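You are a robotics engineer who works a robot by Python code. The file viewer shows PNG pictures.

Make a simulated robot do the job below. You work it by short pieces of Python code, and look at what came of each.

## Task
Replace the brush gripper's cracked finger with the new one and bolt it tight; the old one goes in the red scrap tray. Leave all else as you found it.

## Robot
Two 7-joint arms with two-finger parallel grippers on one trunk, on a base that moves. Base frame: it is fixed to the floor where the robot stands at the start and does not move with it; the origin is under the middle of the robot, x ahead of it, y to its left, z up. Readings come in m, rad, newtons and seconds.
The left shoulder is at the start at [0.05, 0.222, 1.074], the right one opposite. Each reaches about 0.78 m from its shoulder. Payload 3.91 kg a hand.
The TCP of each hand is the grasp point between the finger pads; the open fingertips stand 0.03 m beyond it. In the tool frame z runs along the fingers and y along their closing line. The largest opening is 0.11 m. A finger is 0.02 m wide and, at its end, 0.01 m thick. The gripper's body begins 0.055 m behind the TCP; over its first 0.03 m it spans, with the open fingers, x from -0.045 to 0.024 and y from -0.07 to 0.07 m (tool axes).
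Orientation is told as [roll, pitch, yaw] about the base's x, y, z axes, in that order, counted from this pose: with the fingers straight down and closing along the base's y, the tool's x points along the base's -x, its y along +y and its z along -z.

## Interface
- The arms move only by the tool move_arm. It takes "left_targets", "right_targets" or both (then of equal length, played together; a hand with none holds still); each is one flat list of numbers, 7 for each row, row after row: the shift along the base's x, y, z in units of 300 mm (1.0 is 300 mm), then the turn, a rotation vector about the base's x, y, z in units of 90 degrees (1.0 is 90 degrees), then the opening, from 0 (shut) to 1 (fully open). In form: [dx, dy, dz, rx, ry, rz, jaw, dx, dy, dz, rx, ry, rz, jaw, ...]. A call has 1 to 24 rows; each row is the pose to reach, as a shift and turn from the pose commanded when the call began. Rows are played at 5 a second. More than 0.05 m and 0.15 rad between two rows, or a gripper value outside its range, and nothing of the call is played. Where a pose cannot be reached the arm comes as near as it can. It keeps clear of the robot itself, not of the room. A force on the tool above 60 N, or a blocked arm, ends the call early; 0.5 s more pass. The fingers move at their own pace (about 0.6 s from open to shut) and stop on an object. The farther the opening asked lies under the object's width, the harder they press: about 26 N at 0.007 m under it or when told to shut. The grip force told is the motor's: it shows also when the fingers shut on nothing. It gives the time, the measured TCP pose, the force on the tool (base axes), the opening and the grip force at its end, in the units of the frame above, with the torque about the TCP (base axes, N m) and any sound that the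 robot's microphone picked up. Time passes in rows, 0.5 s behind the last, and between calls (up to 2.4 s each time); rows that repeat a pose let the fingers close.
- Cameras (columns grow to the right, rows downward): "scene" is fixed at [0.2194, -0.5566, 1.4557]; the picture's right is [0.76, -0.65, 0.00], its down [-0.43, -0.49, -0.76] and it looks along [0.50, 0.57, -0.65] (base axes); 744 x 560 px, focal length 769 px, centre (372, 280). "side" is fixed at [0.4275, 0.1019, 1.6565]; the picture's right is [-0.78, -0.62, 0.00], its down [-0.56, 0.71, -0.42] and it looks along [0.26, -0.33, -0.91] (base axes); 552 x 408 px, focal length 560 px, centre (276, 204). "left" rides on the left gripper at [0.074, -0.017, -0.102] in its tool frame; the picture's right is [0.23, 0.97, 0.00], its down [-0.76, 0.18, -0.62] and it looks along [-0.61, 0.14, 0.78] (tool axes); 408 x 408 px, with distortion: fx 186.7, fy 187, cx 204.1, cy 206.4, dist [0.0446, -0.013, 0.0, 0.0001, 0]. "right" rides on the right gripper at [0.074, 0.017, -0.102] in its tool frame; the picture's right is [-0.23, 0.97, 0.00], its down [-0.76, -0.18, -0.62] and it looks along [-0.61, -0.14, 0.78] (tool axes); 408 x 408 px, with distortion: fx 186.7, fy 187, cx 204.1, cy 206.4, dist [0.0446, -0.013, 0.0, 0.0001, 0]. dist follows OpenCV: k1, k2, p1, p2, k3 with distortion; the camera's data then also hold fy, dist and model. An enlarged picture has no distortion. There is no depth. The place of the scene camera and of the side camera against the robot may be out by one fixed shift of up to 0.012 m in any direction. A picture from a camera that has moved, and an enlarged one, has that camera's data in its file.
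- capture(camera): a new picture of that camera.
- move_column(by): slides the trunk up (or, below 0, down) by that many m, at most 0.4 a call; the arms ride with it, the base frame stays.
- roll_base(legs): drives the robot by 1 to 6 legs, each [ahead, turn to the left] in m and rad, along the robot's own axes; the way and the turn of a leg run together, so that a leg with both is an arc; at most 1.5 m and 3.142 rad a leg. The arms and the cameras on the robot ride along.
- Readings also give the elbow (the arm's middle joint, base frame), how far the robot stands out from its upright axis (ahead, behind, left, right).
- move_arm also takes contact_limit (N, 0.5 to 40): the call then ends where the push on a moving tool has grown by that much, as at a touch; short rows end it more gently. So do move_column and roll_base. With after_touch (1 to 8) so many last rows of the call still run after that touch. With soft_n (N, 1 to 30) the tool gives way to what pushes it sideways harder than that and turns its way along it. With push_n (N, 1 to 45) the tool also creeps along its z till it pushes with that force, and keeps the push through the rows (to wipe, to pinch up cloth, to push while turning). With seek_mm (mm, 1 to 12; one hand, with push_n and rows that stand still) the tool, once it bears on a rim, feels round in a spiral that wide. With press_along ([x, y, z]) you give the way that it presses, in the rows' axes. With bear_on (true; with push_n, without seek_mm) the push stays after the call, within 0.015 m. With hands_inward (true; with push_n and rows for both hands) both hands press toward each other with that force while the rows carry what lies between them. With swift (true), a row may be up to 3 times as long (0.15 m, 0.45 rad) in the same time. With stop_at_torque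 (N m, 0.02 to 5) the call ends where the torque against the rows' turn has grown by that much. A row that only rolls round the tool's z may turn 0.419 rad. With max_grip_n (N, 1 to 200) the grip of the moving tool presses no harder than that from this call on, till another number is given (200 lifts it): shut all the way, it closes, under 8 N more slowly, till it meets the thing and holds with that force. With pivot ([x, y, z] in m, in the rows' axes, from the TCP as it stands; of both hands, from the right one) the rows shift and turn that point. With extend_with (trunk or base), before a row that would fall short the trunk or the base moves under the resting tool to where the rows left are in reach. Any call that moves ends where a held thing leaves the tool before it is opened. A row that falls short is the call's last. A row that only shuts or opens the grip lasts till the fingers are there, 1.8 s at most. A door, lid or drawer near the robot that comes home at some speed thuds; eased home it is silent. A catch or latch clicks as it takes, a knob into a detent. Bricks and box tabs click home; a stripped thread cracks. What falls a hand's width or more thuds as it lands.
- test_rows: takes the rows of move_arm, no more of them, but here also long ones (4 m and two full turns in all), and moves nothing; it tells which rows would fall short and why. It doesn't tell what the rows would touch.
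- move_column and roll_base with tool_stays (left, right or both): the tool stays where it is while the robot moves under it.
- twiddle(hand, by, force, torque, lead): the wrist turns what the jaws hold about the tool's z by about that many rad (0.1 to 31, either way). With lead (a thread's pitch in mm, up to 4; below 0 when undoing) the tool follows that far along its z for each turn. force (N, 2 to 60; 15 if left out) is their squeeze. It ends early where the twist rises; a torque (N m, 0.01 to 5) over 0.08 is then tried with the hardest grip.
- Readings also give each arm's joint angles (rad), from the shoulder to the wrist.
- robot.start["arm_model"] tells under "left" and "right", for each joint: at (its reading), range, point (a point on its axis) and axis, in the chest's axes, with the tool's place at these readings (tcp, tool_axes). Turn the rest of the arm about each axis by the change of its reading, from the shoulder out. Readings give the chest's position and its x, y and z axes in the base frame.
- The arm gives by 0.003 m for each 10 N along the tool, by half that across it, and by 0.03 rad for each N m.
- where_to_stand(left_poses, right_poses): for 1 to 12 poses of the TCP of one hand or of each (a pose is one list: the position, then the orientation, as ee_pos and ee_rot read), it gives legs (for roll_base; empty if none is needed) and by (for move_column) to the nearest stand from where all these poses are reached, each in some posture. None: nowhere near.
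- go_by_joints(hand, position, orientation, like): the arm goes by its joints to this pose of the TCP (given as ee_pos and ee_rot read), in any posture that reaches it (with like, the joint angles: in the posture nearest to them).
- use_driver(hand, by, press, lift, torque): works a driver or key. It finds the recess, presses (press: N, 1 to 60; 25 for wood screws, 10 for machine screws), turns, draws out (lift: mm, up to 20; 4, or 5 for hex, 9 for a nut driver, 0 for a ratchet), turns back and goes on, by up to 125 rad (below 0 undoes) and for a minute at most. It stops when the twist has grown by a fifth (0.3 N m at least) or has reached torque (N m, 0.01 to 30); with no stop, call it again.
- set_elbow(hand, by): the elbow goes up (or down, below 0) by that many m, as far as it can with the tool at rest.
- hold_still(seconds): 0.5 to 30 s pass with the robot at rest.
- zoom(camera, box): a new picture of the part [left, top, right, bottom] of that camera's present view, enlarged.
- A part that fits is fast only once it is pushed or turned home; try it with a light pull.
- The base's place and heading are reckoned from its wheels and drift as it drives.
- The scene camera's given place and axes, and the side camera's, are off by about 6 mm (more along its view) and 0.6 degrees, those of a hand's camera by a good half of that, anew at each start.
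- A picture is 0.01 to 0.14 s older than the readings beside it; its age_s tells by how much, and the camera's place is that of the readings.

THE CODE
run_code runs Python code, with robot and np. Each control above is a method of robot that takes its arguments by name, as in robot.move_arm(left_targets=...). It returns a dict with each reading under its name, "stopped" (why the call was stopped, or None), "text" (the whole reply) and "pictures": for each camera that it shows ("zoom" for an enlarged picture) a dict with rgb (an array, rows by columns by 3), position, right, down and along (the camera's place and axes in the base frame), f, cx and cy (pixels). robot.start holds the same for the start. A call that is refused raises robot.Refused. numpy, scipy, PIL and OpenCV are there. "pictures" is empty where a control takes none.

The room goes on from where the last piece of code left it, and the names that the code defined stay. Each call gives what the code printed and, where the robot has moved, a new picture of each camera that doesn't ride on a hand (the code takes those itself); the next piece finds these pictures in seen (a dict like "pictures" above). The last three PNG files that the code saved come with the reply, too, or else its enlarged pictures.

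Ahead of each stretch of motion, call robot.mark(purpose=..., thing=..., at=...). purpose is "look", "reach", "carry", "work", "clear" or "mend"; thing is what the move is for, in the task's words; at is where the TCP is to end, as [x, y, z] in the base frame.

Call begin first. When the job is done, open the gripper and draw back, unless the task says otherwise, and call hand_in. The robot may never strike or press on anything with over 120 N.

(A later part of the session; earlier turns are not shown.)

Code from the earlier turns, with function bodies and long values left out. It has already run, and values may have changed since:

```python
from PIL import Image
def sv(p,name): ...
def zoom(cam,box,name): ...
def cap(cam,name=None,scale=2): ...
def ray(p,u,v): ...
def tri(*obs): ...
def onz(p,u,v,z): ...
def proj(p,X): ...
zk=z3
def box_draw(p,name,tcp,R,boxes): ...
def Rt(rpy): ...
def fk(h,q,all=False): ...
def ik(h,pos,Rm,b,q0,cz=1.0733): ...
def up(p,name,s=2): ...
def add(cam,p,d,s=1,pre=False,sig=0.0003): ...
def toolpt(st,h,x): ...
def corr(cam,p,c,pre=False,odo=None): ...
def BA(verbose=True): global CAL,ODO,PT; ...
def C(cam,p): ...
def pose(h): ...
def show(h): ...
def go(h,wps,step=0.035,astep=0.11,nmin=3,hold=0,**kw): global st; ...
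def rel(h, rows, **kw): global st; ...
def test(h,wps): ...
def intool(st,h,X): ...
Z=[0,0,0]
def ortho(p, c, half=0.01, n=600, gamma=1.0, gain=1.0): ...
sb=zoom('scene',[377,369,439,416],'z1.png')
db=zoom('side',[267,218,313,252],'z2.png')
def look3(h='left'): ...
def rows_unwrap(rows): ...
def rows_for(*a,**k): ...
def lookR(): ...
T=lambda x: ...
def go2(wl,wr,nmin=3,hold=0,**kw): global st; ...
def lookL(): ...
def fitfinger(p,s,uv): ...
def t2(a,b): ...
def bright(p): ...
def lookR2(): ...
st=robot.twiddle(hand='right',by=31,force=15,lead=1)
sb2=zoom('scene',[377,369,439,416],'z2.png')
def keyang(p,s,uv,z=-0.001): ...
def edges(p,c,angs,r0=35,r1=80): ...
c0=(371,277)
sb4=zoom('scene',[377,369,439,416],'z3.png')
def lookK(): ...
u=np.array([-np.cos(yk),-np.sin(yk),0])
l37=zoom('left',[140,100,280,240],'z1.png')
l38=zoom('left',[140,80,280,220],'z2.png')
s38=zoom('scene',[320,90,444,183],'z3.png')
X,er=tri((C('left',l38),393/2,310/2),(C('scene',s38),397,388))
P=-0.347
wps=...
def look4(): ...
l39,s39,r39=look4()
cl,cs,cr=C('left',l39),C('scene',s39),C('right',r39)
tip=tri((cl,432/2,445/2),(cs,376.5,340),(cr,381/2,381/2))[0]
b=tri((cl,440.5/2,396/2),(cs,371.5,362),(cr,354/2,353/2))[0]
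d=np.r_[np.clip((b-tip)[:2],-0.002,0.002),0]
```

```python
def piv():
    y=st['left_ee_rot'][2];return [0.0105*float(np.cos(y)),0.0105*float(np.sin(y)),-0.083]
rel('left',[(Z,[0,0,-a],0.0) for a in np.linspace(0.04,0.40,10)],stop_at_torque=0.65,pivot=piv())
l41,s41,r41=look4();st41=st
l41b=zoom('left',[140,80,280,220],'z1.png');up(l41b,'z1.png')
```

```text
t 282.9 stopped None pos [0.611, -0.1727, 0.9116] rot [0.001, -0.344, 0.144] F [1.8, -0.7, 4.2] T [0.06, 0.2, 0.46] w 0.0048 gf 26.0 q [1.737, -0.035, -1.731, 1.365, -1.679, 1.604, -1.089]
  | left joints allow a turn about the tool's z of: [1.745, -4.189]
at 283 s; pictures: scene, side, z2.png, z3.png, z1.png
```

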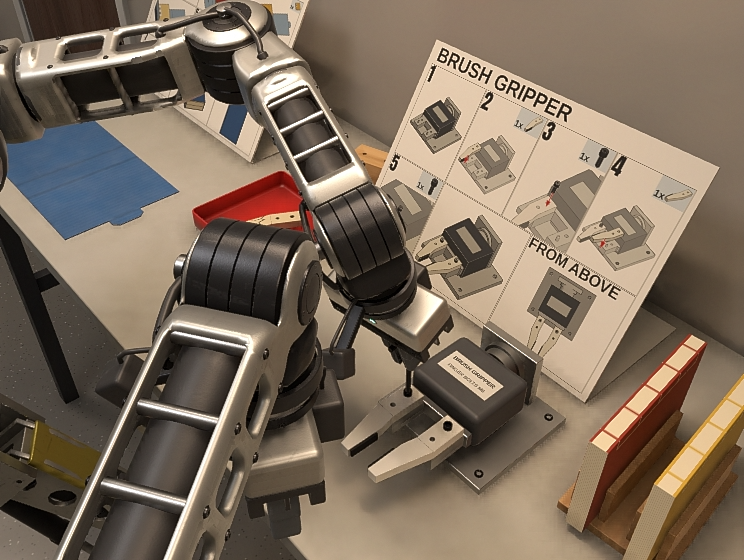

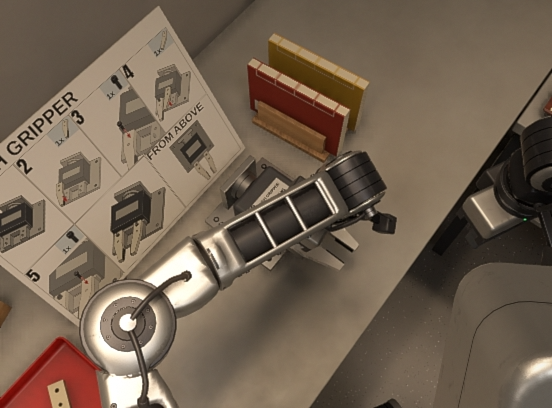

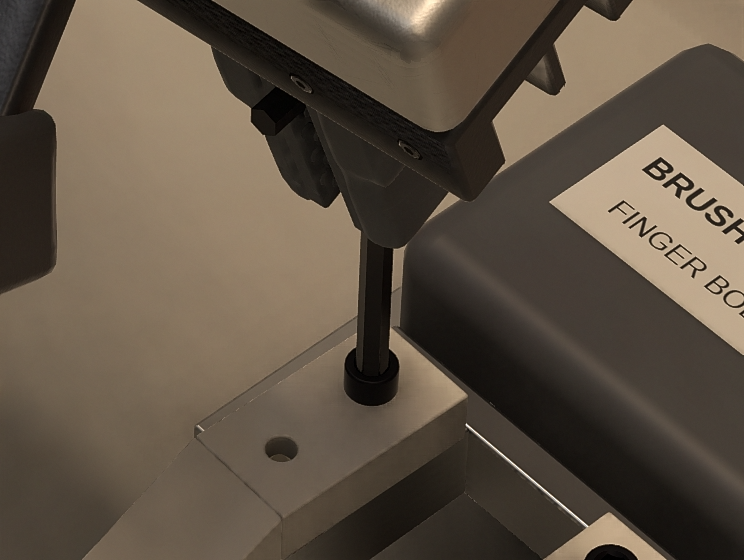

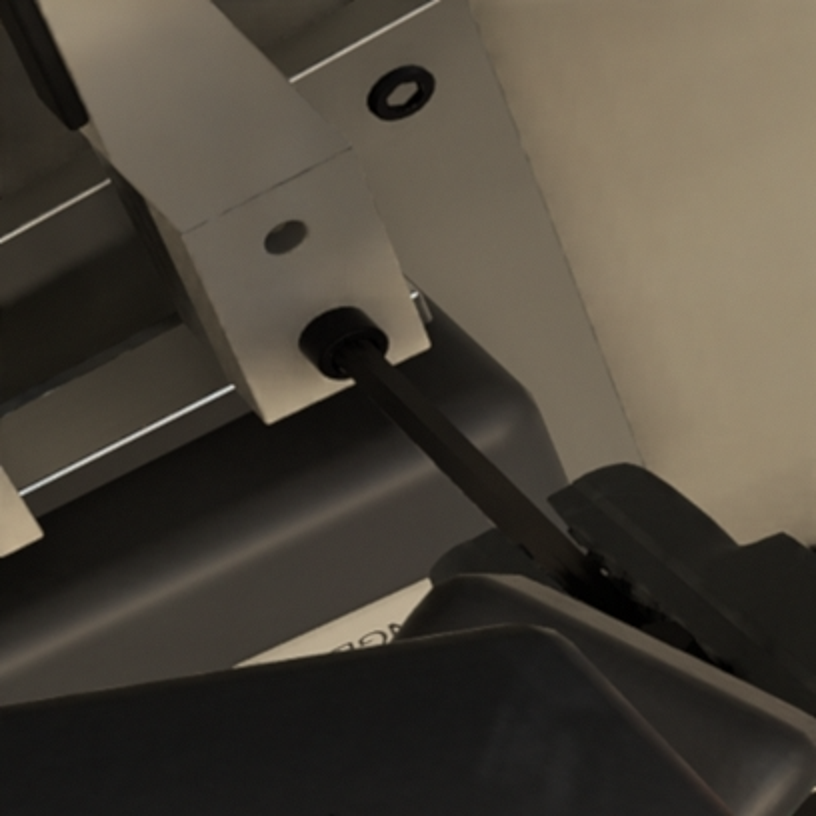

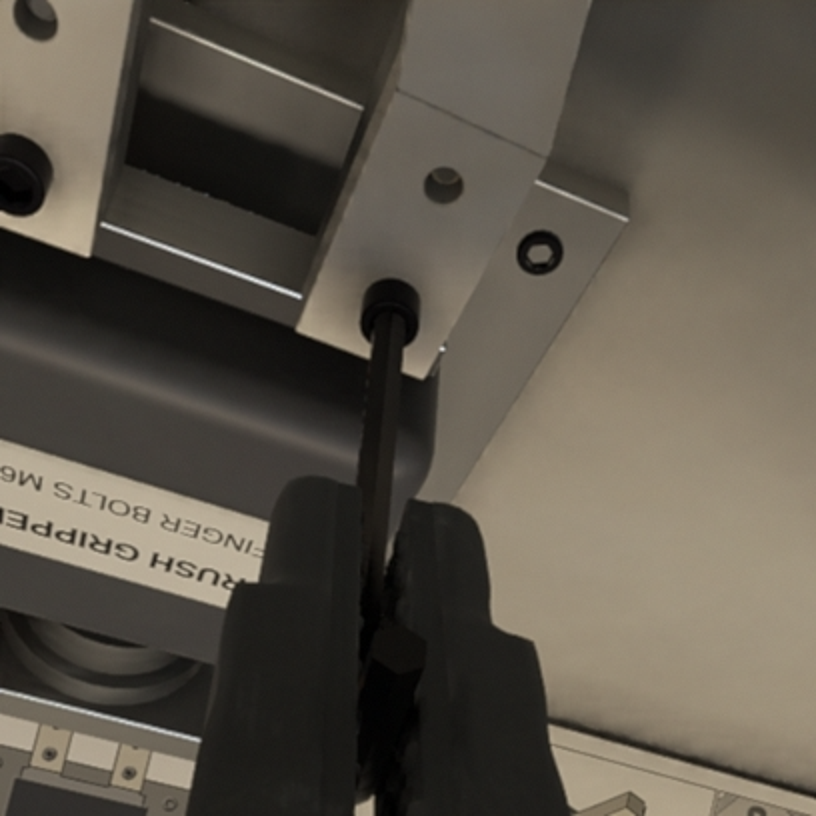

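```python
rel('left',[([0.0005,0,-0.0007],[0,0,-a],0.0) for a in np.linspace(0.04,0.32,8)],stop_at_torque=0.5,pivot=piv())
l42,s42,r42=look4();st42=st
l42b=zoom('left',[140,80,280,220],'z1.png');up(l42b,'z1.png')
```

```text
t 284.7 stopped None pos [0.611, -0.169, 0.9117] rot [0.009, -0.349, -0.174] F [0.5, -0.6, 6.6] T [0.31, 0.16, 0.67] w 0.0056 gf 26.6 q [1.744, 0.037, -1.731, 1.484, -1.723, 1.517, -1.34]
  | left joints allow a turn about the tool's z of: [1.571, -4.538]
at 285 s; pictures: scene, side, z2.png, z3.png, z1.png
```

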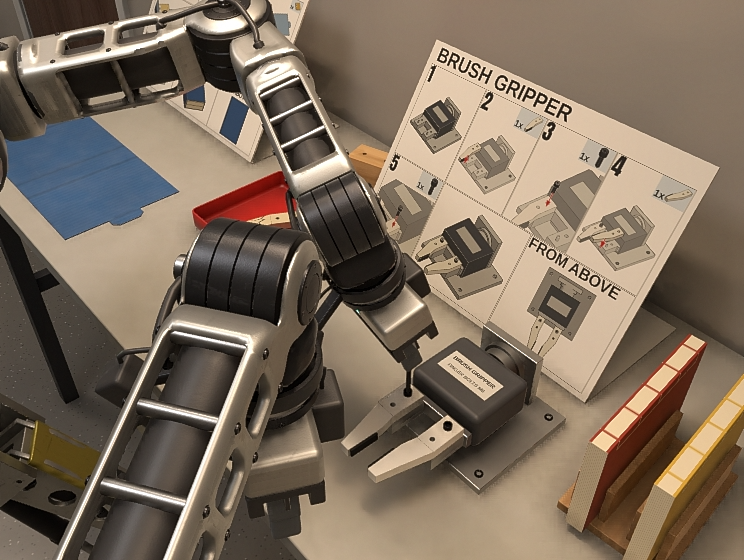

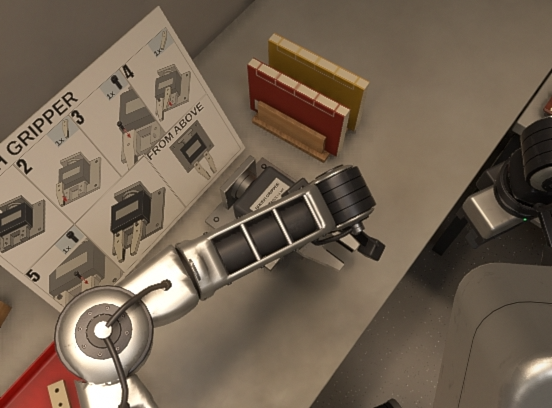

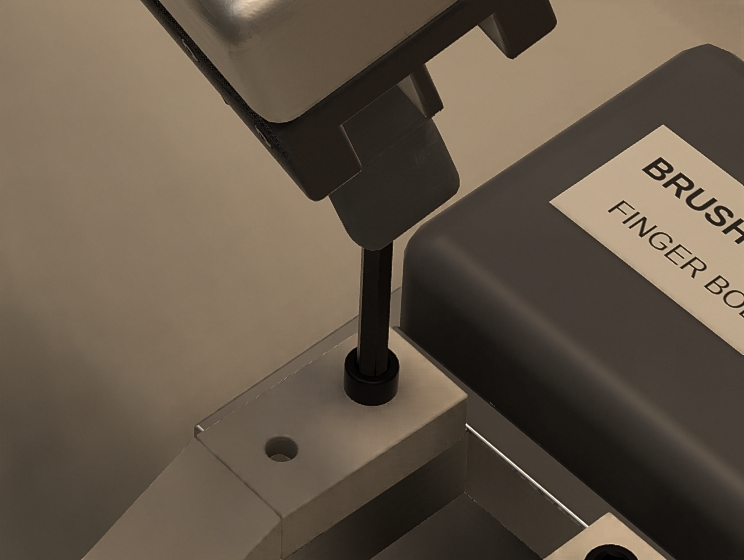

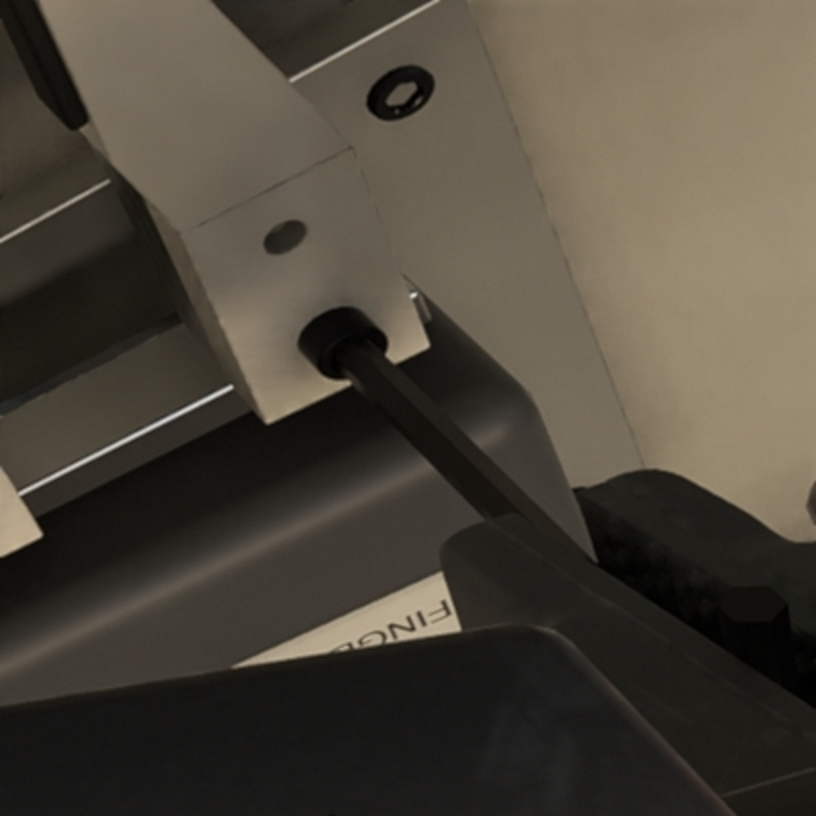

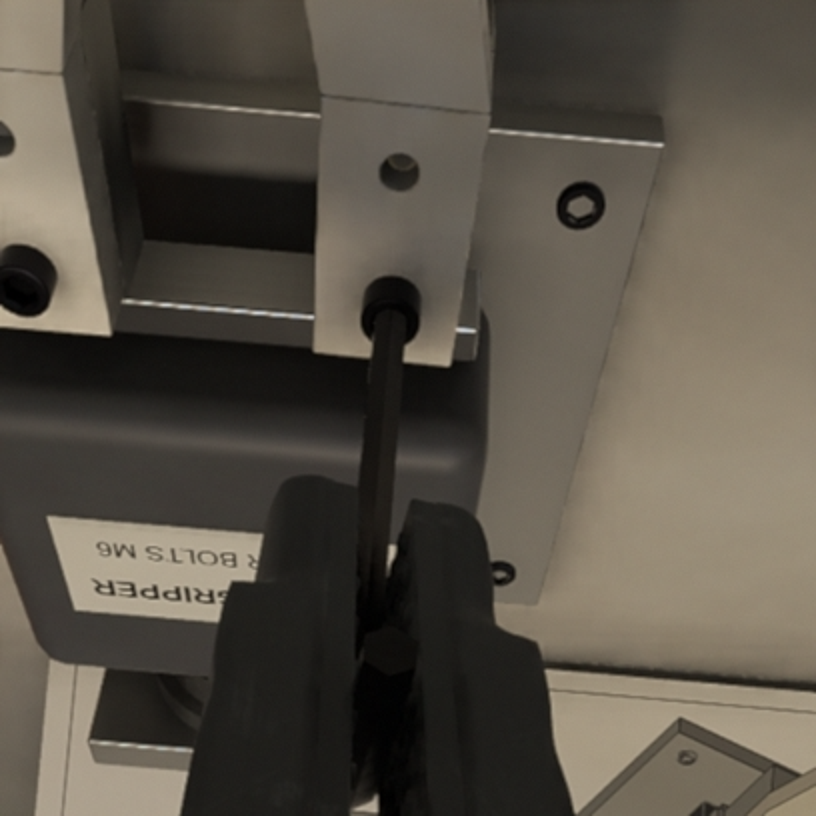

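```python
robot.mark(purpose='carry',thing='hex key',at=[0.921,0.2135,0.848])
rel('left',[([0,0,0.001],[0,0,0.06],0.0),([0,0,0.003],[0,0,0.13],0.0),([0,0,0.008],[0,0,0.15],0.0),([0,0,0.016],[0,0,0.15],0.0),([0,0,0.026],[0,0,0.15],0.0)],pivot=piv())
assert st['stopped'] is None
go('left',[([0.618,-0.135,0.95],[0,P,0.0],0),([0.70,0.08,0.955],[0,P,0.06],0),([0.81,0.207,0.93],[0,P,0.11],0),([0.90,0.2133,0.912],[0,P,0.121],0),([0.9212,0.2133,0.899],[0,P,0.121],0)])
l43=zoom('left',[140,80,280,220],'z1.png');up(l43,'z1.png');s43=zoom('scene',[320,90,444,183],'z2.png');st43=st
sb5=zoom('scene',[377,369,439,416],'z3.png');db5=zoom('side',[267,218,313,252],'z3.png')
ims=[ortho(C(c,p),PT['bolt'],0.008,400,0.6,2.5) for c,p in (('scene',sb),('side',db),('scene',sb5),('side',db5))]
Image.fromarray(np.vstack([np.hstack(ims[:2]),np.hstack(ims[2:])])).save('z3.png')
angs=np.radians(np.arange(230,311,2));print([np.round(np.mean((edges(p,c0,angs)-edges(sb,c0,angs))/np.sin(angs))/7.34,3) for p in (sb2,sb4,sb5)])
```

```text
t 286.1 stopped None pos [0.6109, -0.1707, 0.9331] rot [0.005, -0.348, -0.051] F [-0.3, -0.3, -0.2] T [0.03, -0.02, 0.0] w 0.0044 gf 26.3 q [1.778, 0.01, -1.702, 1.436, -1.677, 1.585, -1.258]
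  | left joints allow a turn about the tool's z of: [1.745, -4.363]
t 290.2 stopped None pos [0.9224, 0.2136, 0.8981] rot [-0.001, -0.352, 0.123] F [0.2, 0.2, -0.3] T [0.01, -0.01, -0.01] w 0.0044 gf 26.5 q [1.733, 1.047, -1.806, 1.358, -1.763, 1.295, -2.15]
  | left joints allow a turn about the tool's z of: [0.873, -5.061]
[np.float64(-0.088), np.float64(0.029), np.float64(0.009)]
at 290 s; pictures: scene, side, z1.png, z2.png, z3.png
```

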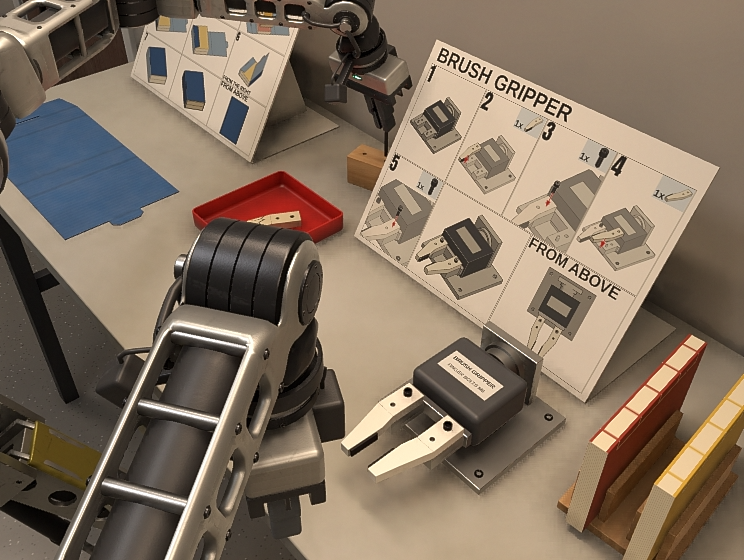

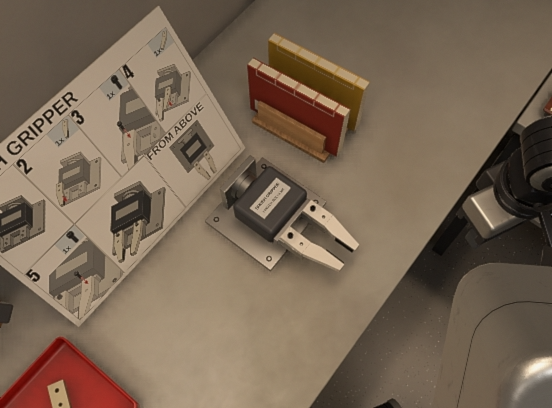

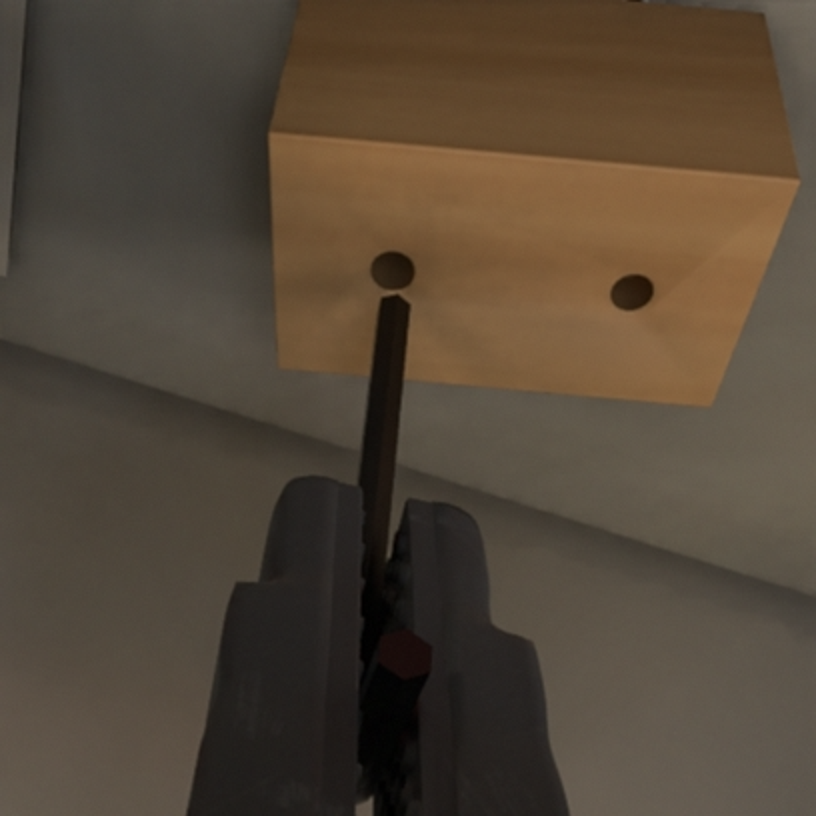

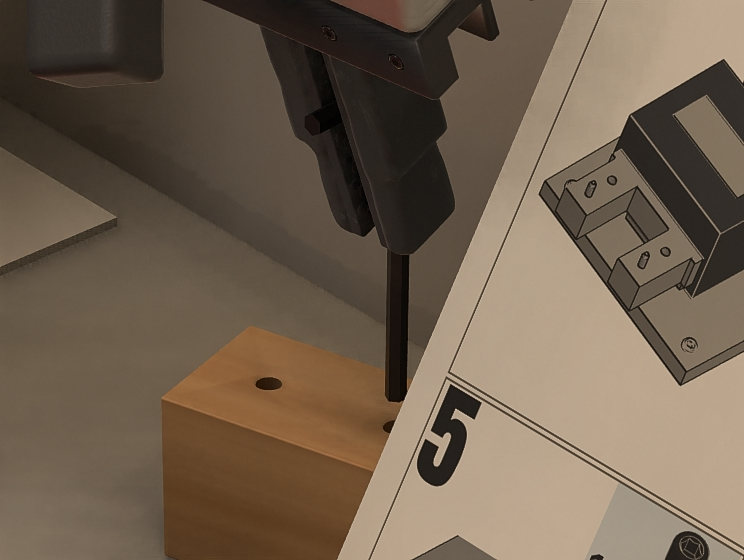

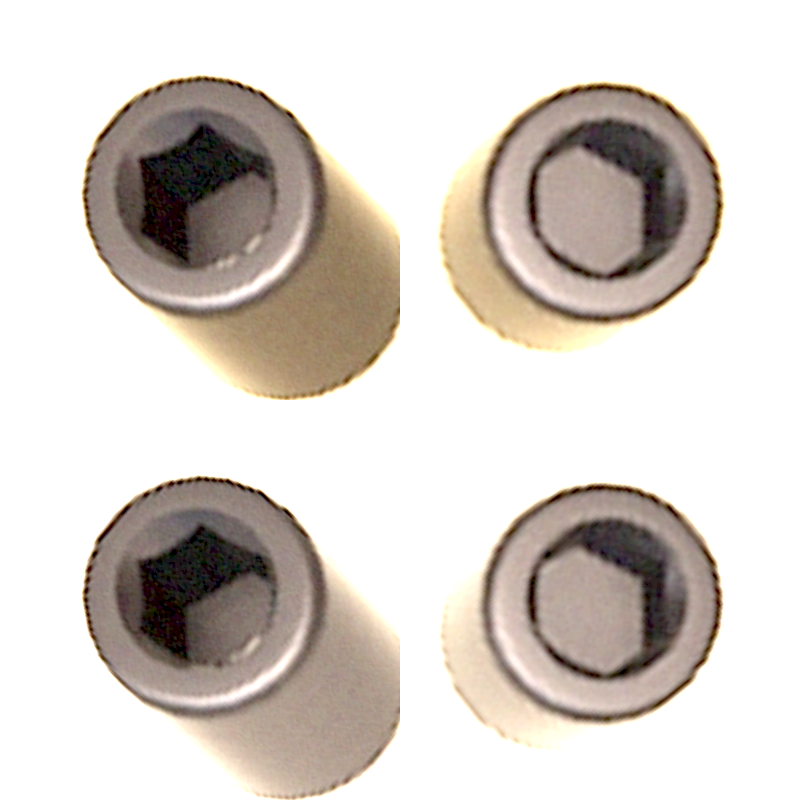

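```python
rel('left',[([0,-0.0003,-z],Z,0.0) for z in np.linspace(0.005,0.052,11)],contact_limit=4)
assert st['left_ee_pos'][2]<0.852
robot.mark(purpose='clear',thing='hex key',at=[0.66,0.17,0.99])
rel('left',[(Z,Z,0.3)])
go('left',[([0.903,0.2125,0.897],[0,P,0.12],0.3),([0.80,0.205,0.95],[0,-0.25,0.05],0.35),([0.66,0.17,0.99],[0,0,-0.1],1.0)])
f1=zoom('scene',[310,110,434,203],'z1.png')
Image.fromarray(np.hstack([zk['rgb'][:,150:560],f1['rgb'][:,150:560]])).save('z1.png')
f2=zoom('scene',[330,330,530,490],'z2.png')
f3=cap('left','z3.png')
```

```text
t 292.9 stopped None pos [0.9211, 0.2131, 0.8485] rot [-0.001, -0.352, 0.123] F [0.4, 0.0, 0.6] T [0.03, 0.02, 0.01] w 0.0044 gf 26.4 q [1.628, 1.037, -1.826, 1.346, -1.799, 1.182, -2.112]
  | left joints allow a turn about the tool's z of: [0.873, -5.061]
t 293.4 stopped None pos [0.921, 0.2129, 0.8484] rot [-0.001, -0.352, 0.123] F [-0.5, 0.8, 0.0] T [0.01, 0.0, 0.0] w 0.0328 gf 0.1 q [1.628, 1.037, -1.826, 1.347, -1.799, 1.182, -2.112]
  | left joints allow a turn about the tool's z of: [0.873, -5.061]
t 296.2 stopped None pos [0.6584, 0.1704, 0.9886] rot [0.001, -0.001, -0.101] F [-0.5, 0.5, 1.3] T [-0.01, 0.01, 0.0] w 0.1095 gf 0.1 q [1.995, 1.223, -1.667, 2.155, -1.281, 1.742, -1.773]
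  | left joints allow a turn about the tool's z of: [1.222, -4.712]
at 296 s; pictures: scene, side, z1.png, z2.png, z3.png
```

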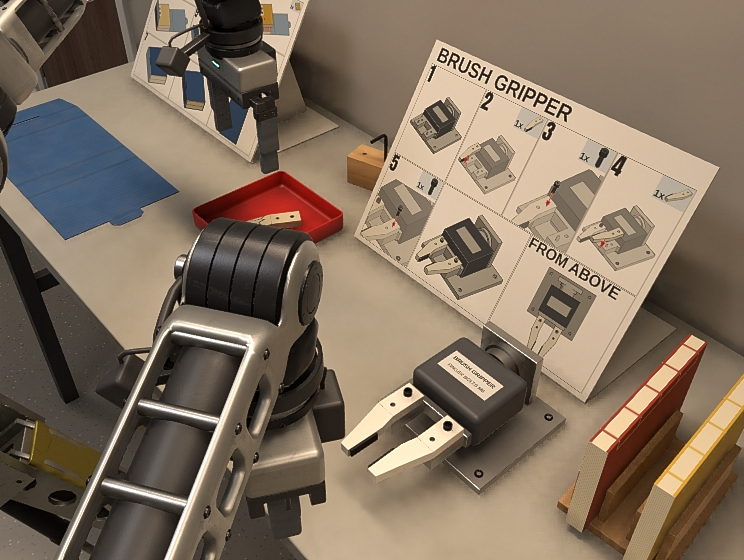

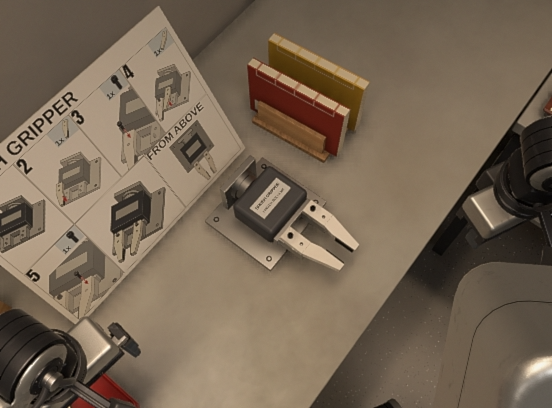

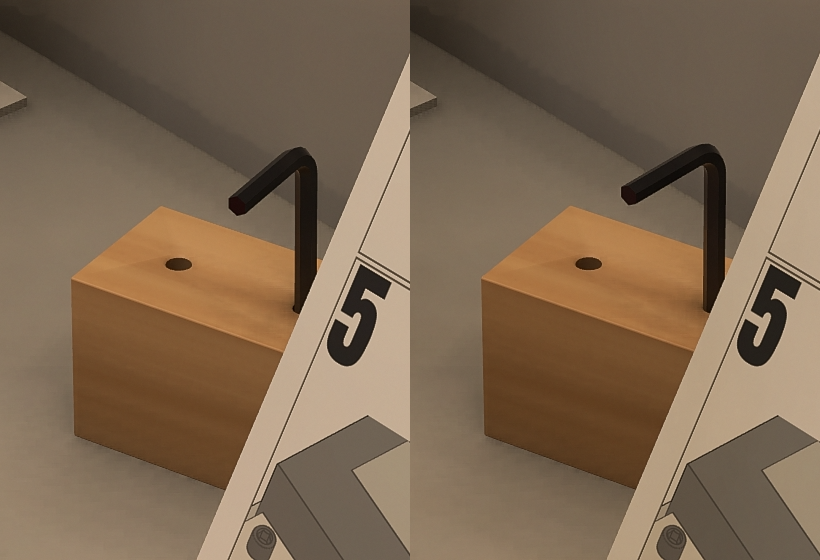

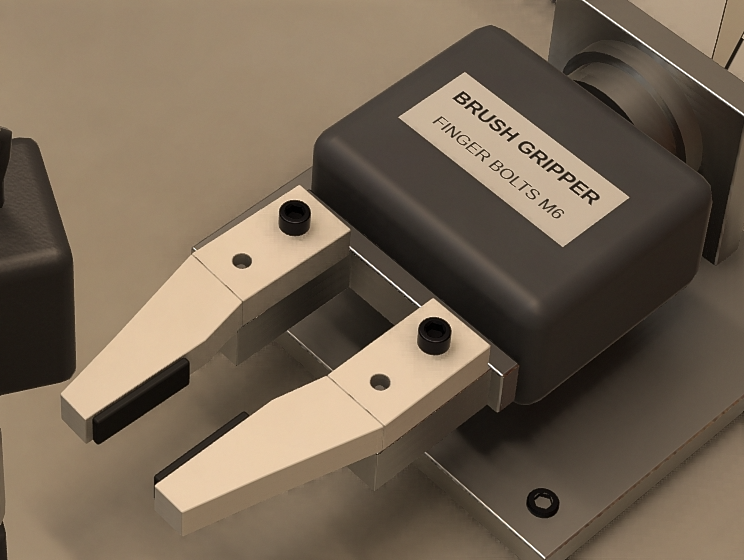

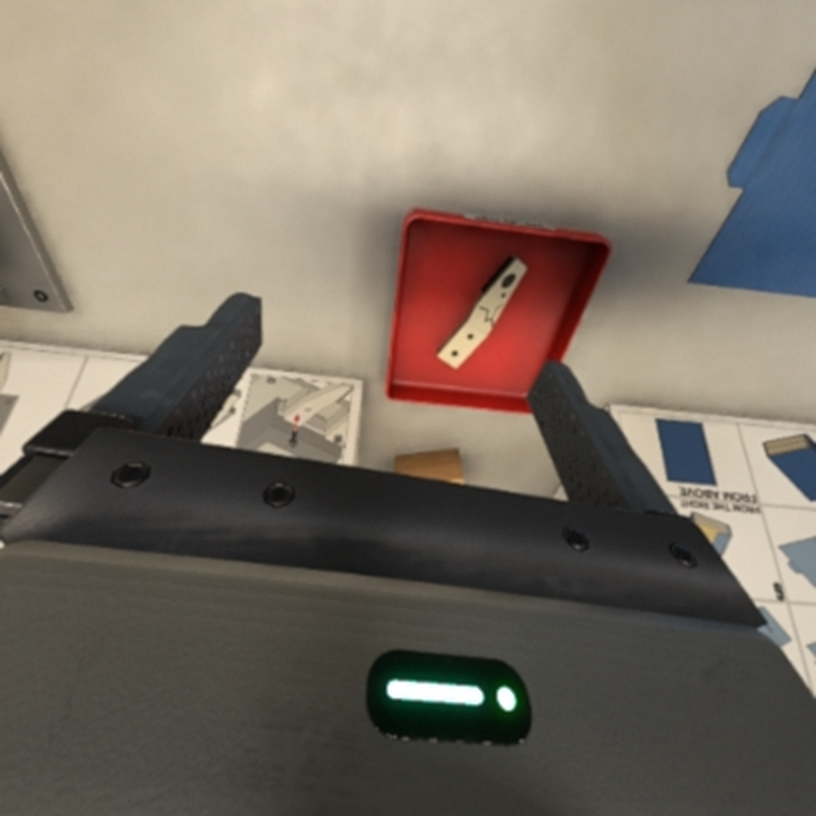

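```python
robot.mark(purpose='clear',thing='finger bolt',at=[float(x) for x in st['right_ee_pos']])
rel('right',[(Z,Z,1.0)])
```

```text
t 297.4 stopped None pos [0.3907, -0.2818, 0.9995] rot [0.002, 0.001, -0.449] F [0.1, 0.4, 0.2] T [0.0, 0.02, 0.0] w 0.1103 gf 0.1 q [1.689, 1.136, -1.267, 2.187, -1.281, 1.874, -2.107]
  | right joints allow a turn about the tool's z of: [5.061, -0.873]
at 297 s; pictures: scene, side
```

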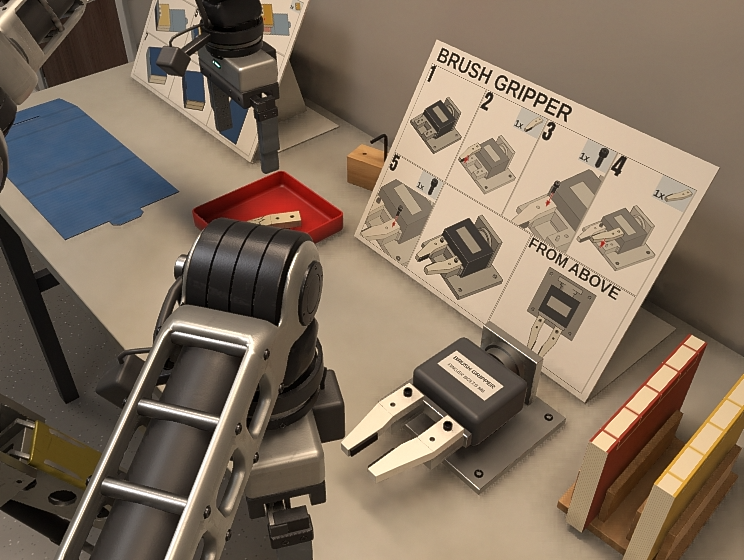

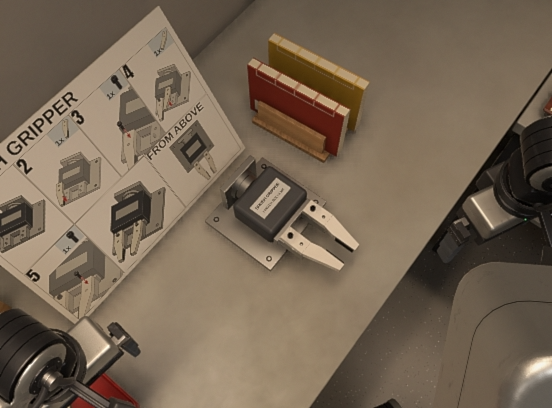

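Request:
hand_in()

```text
Handed in.
```

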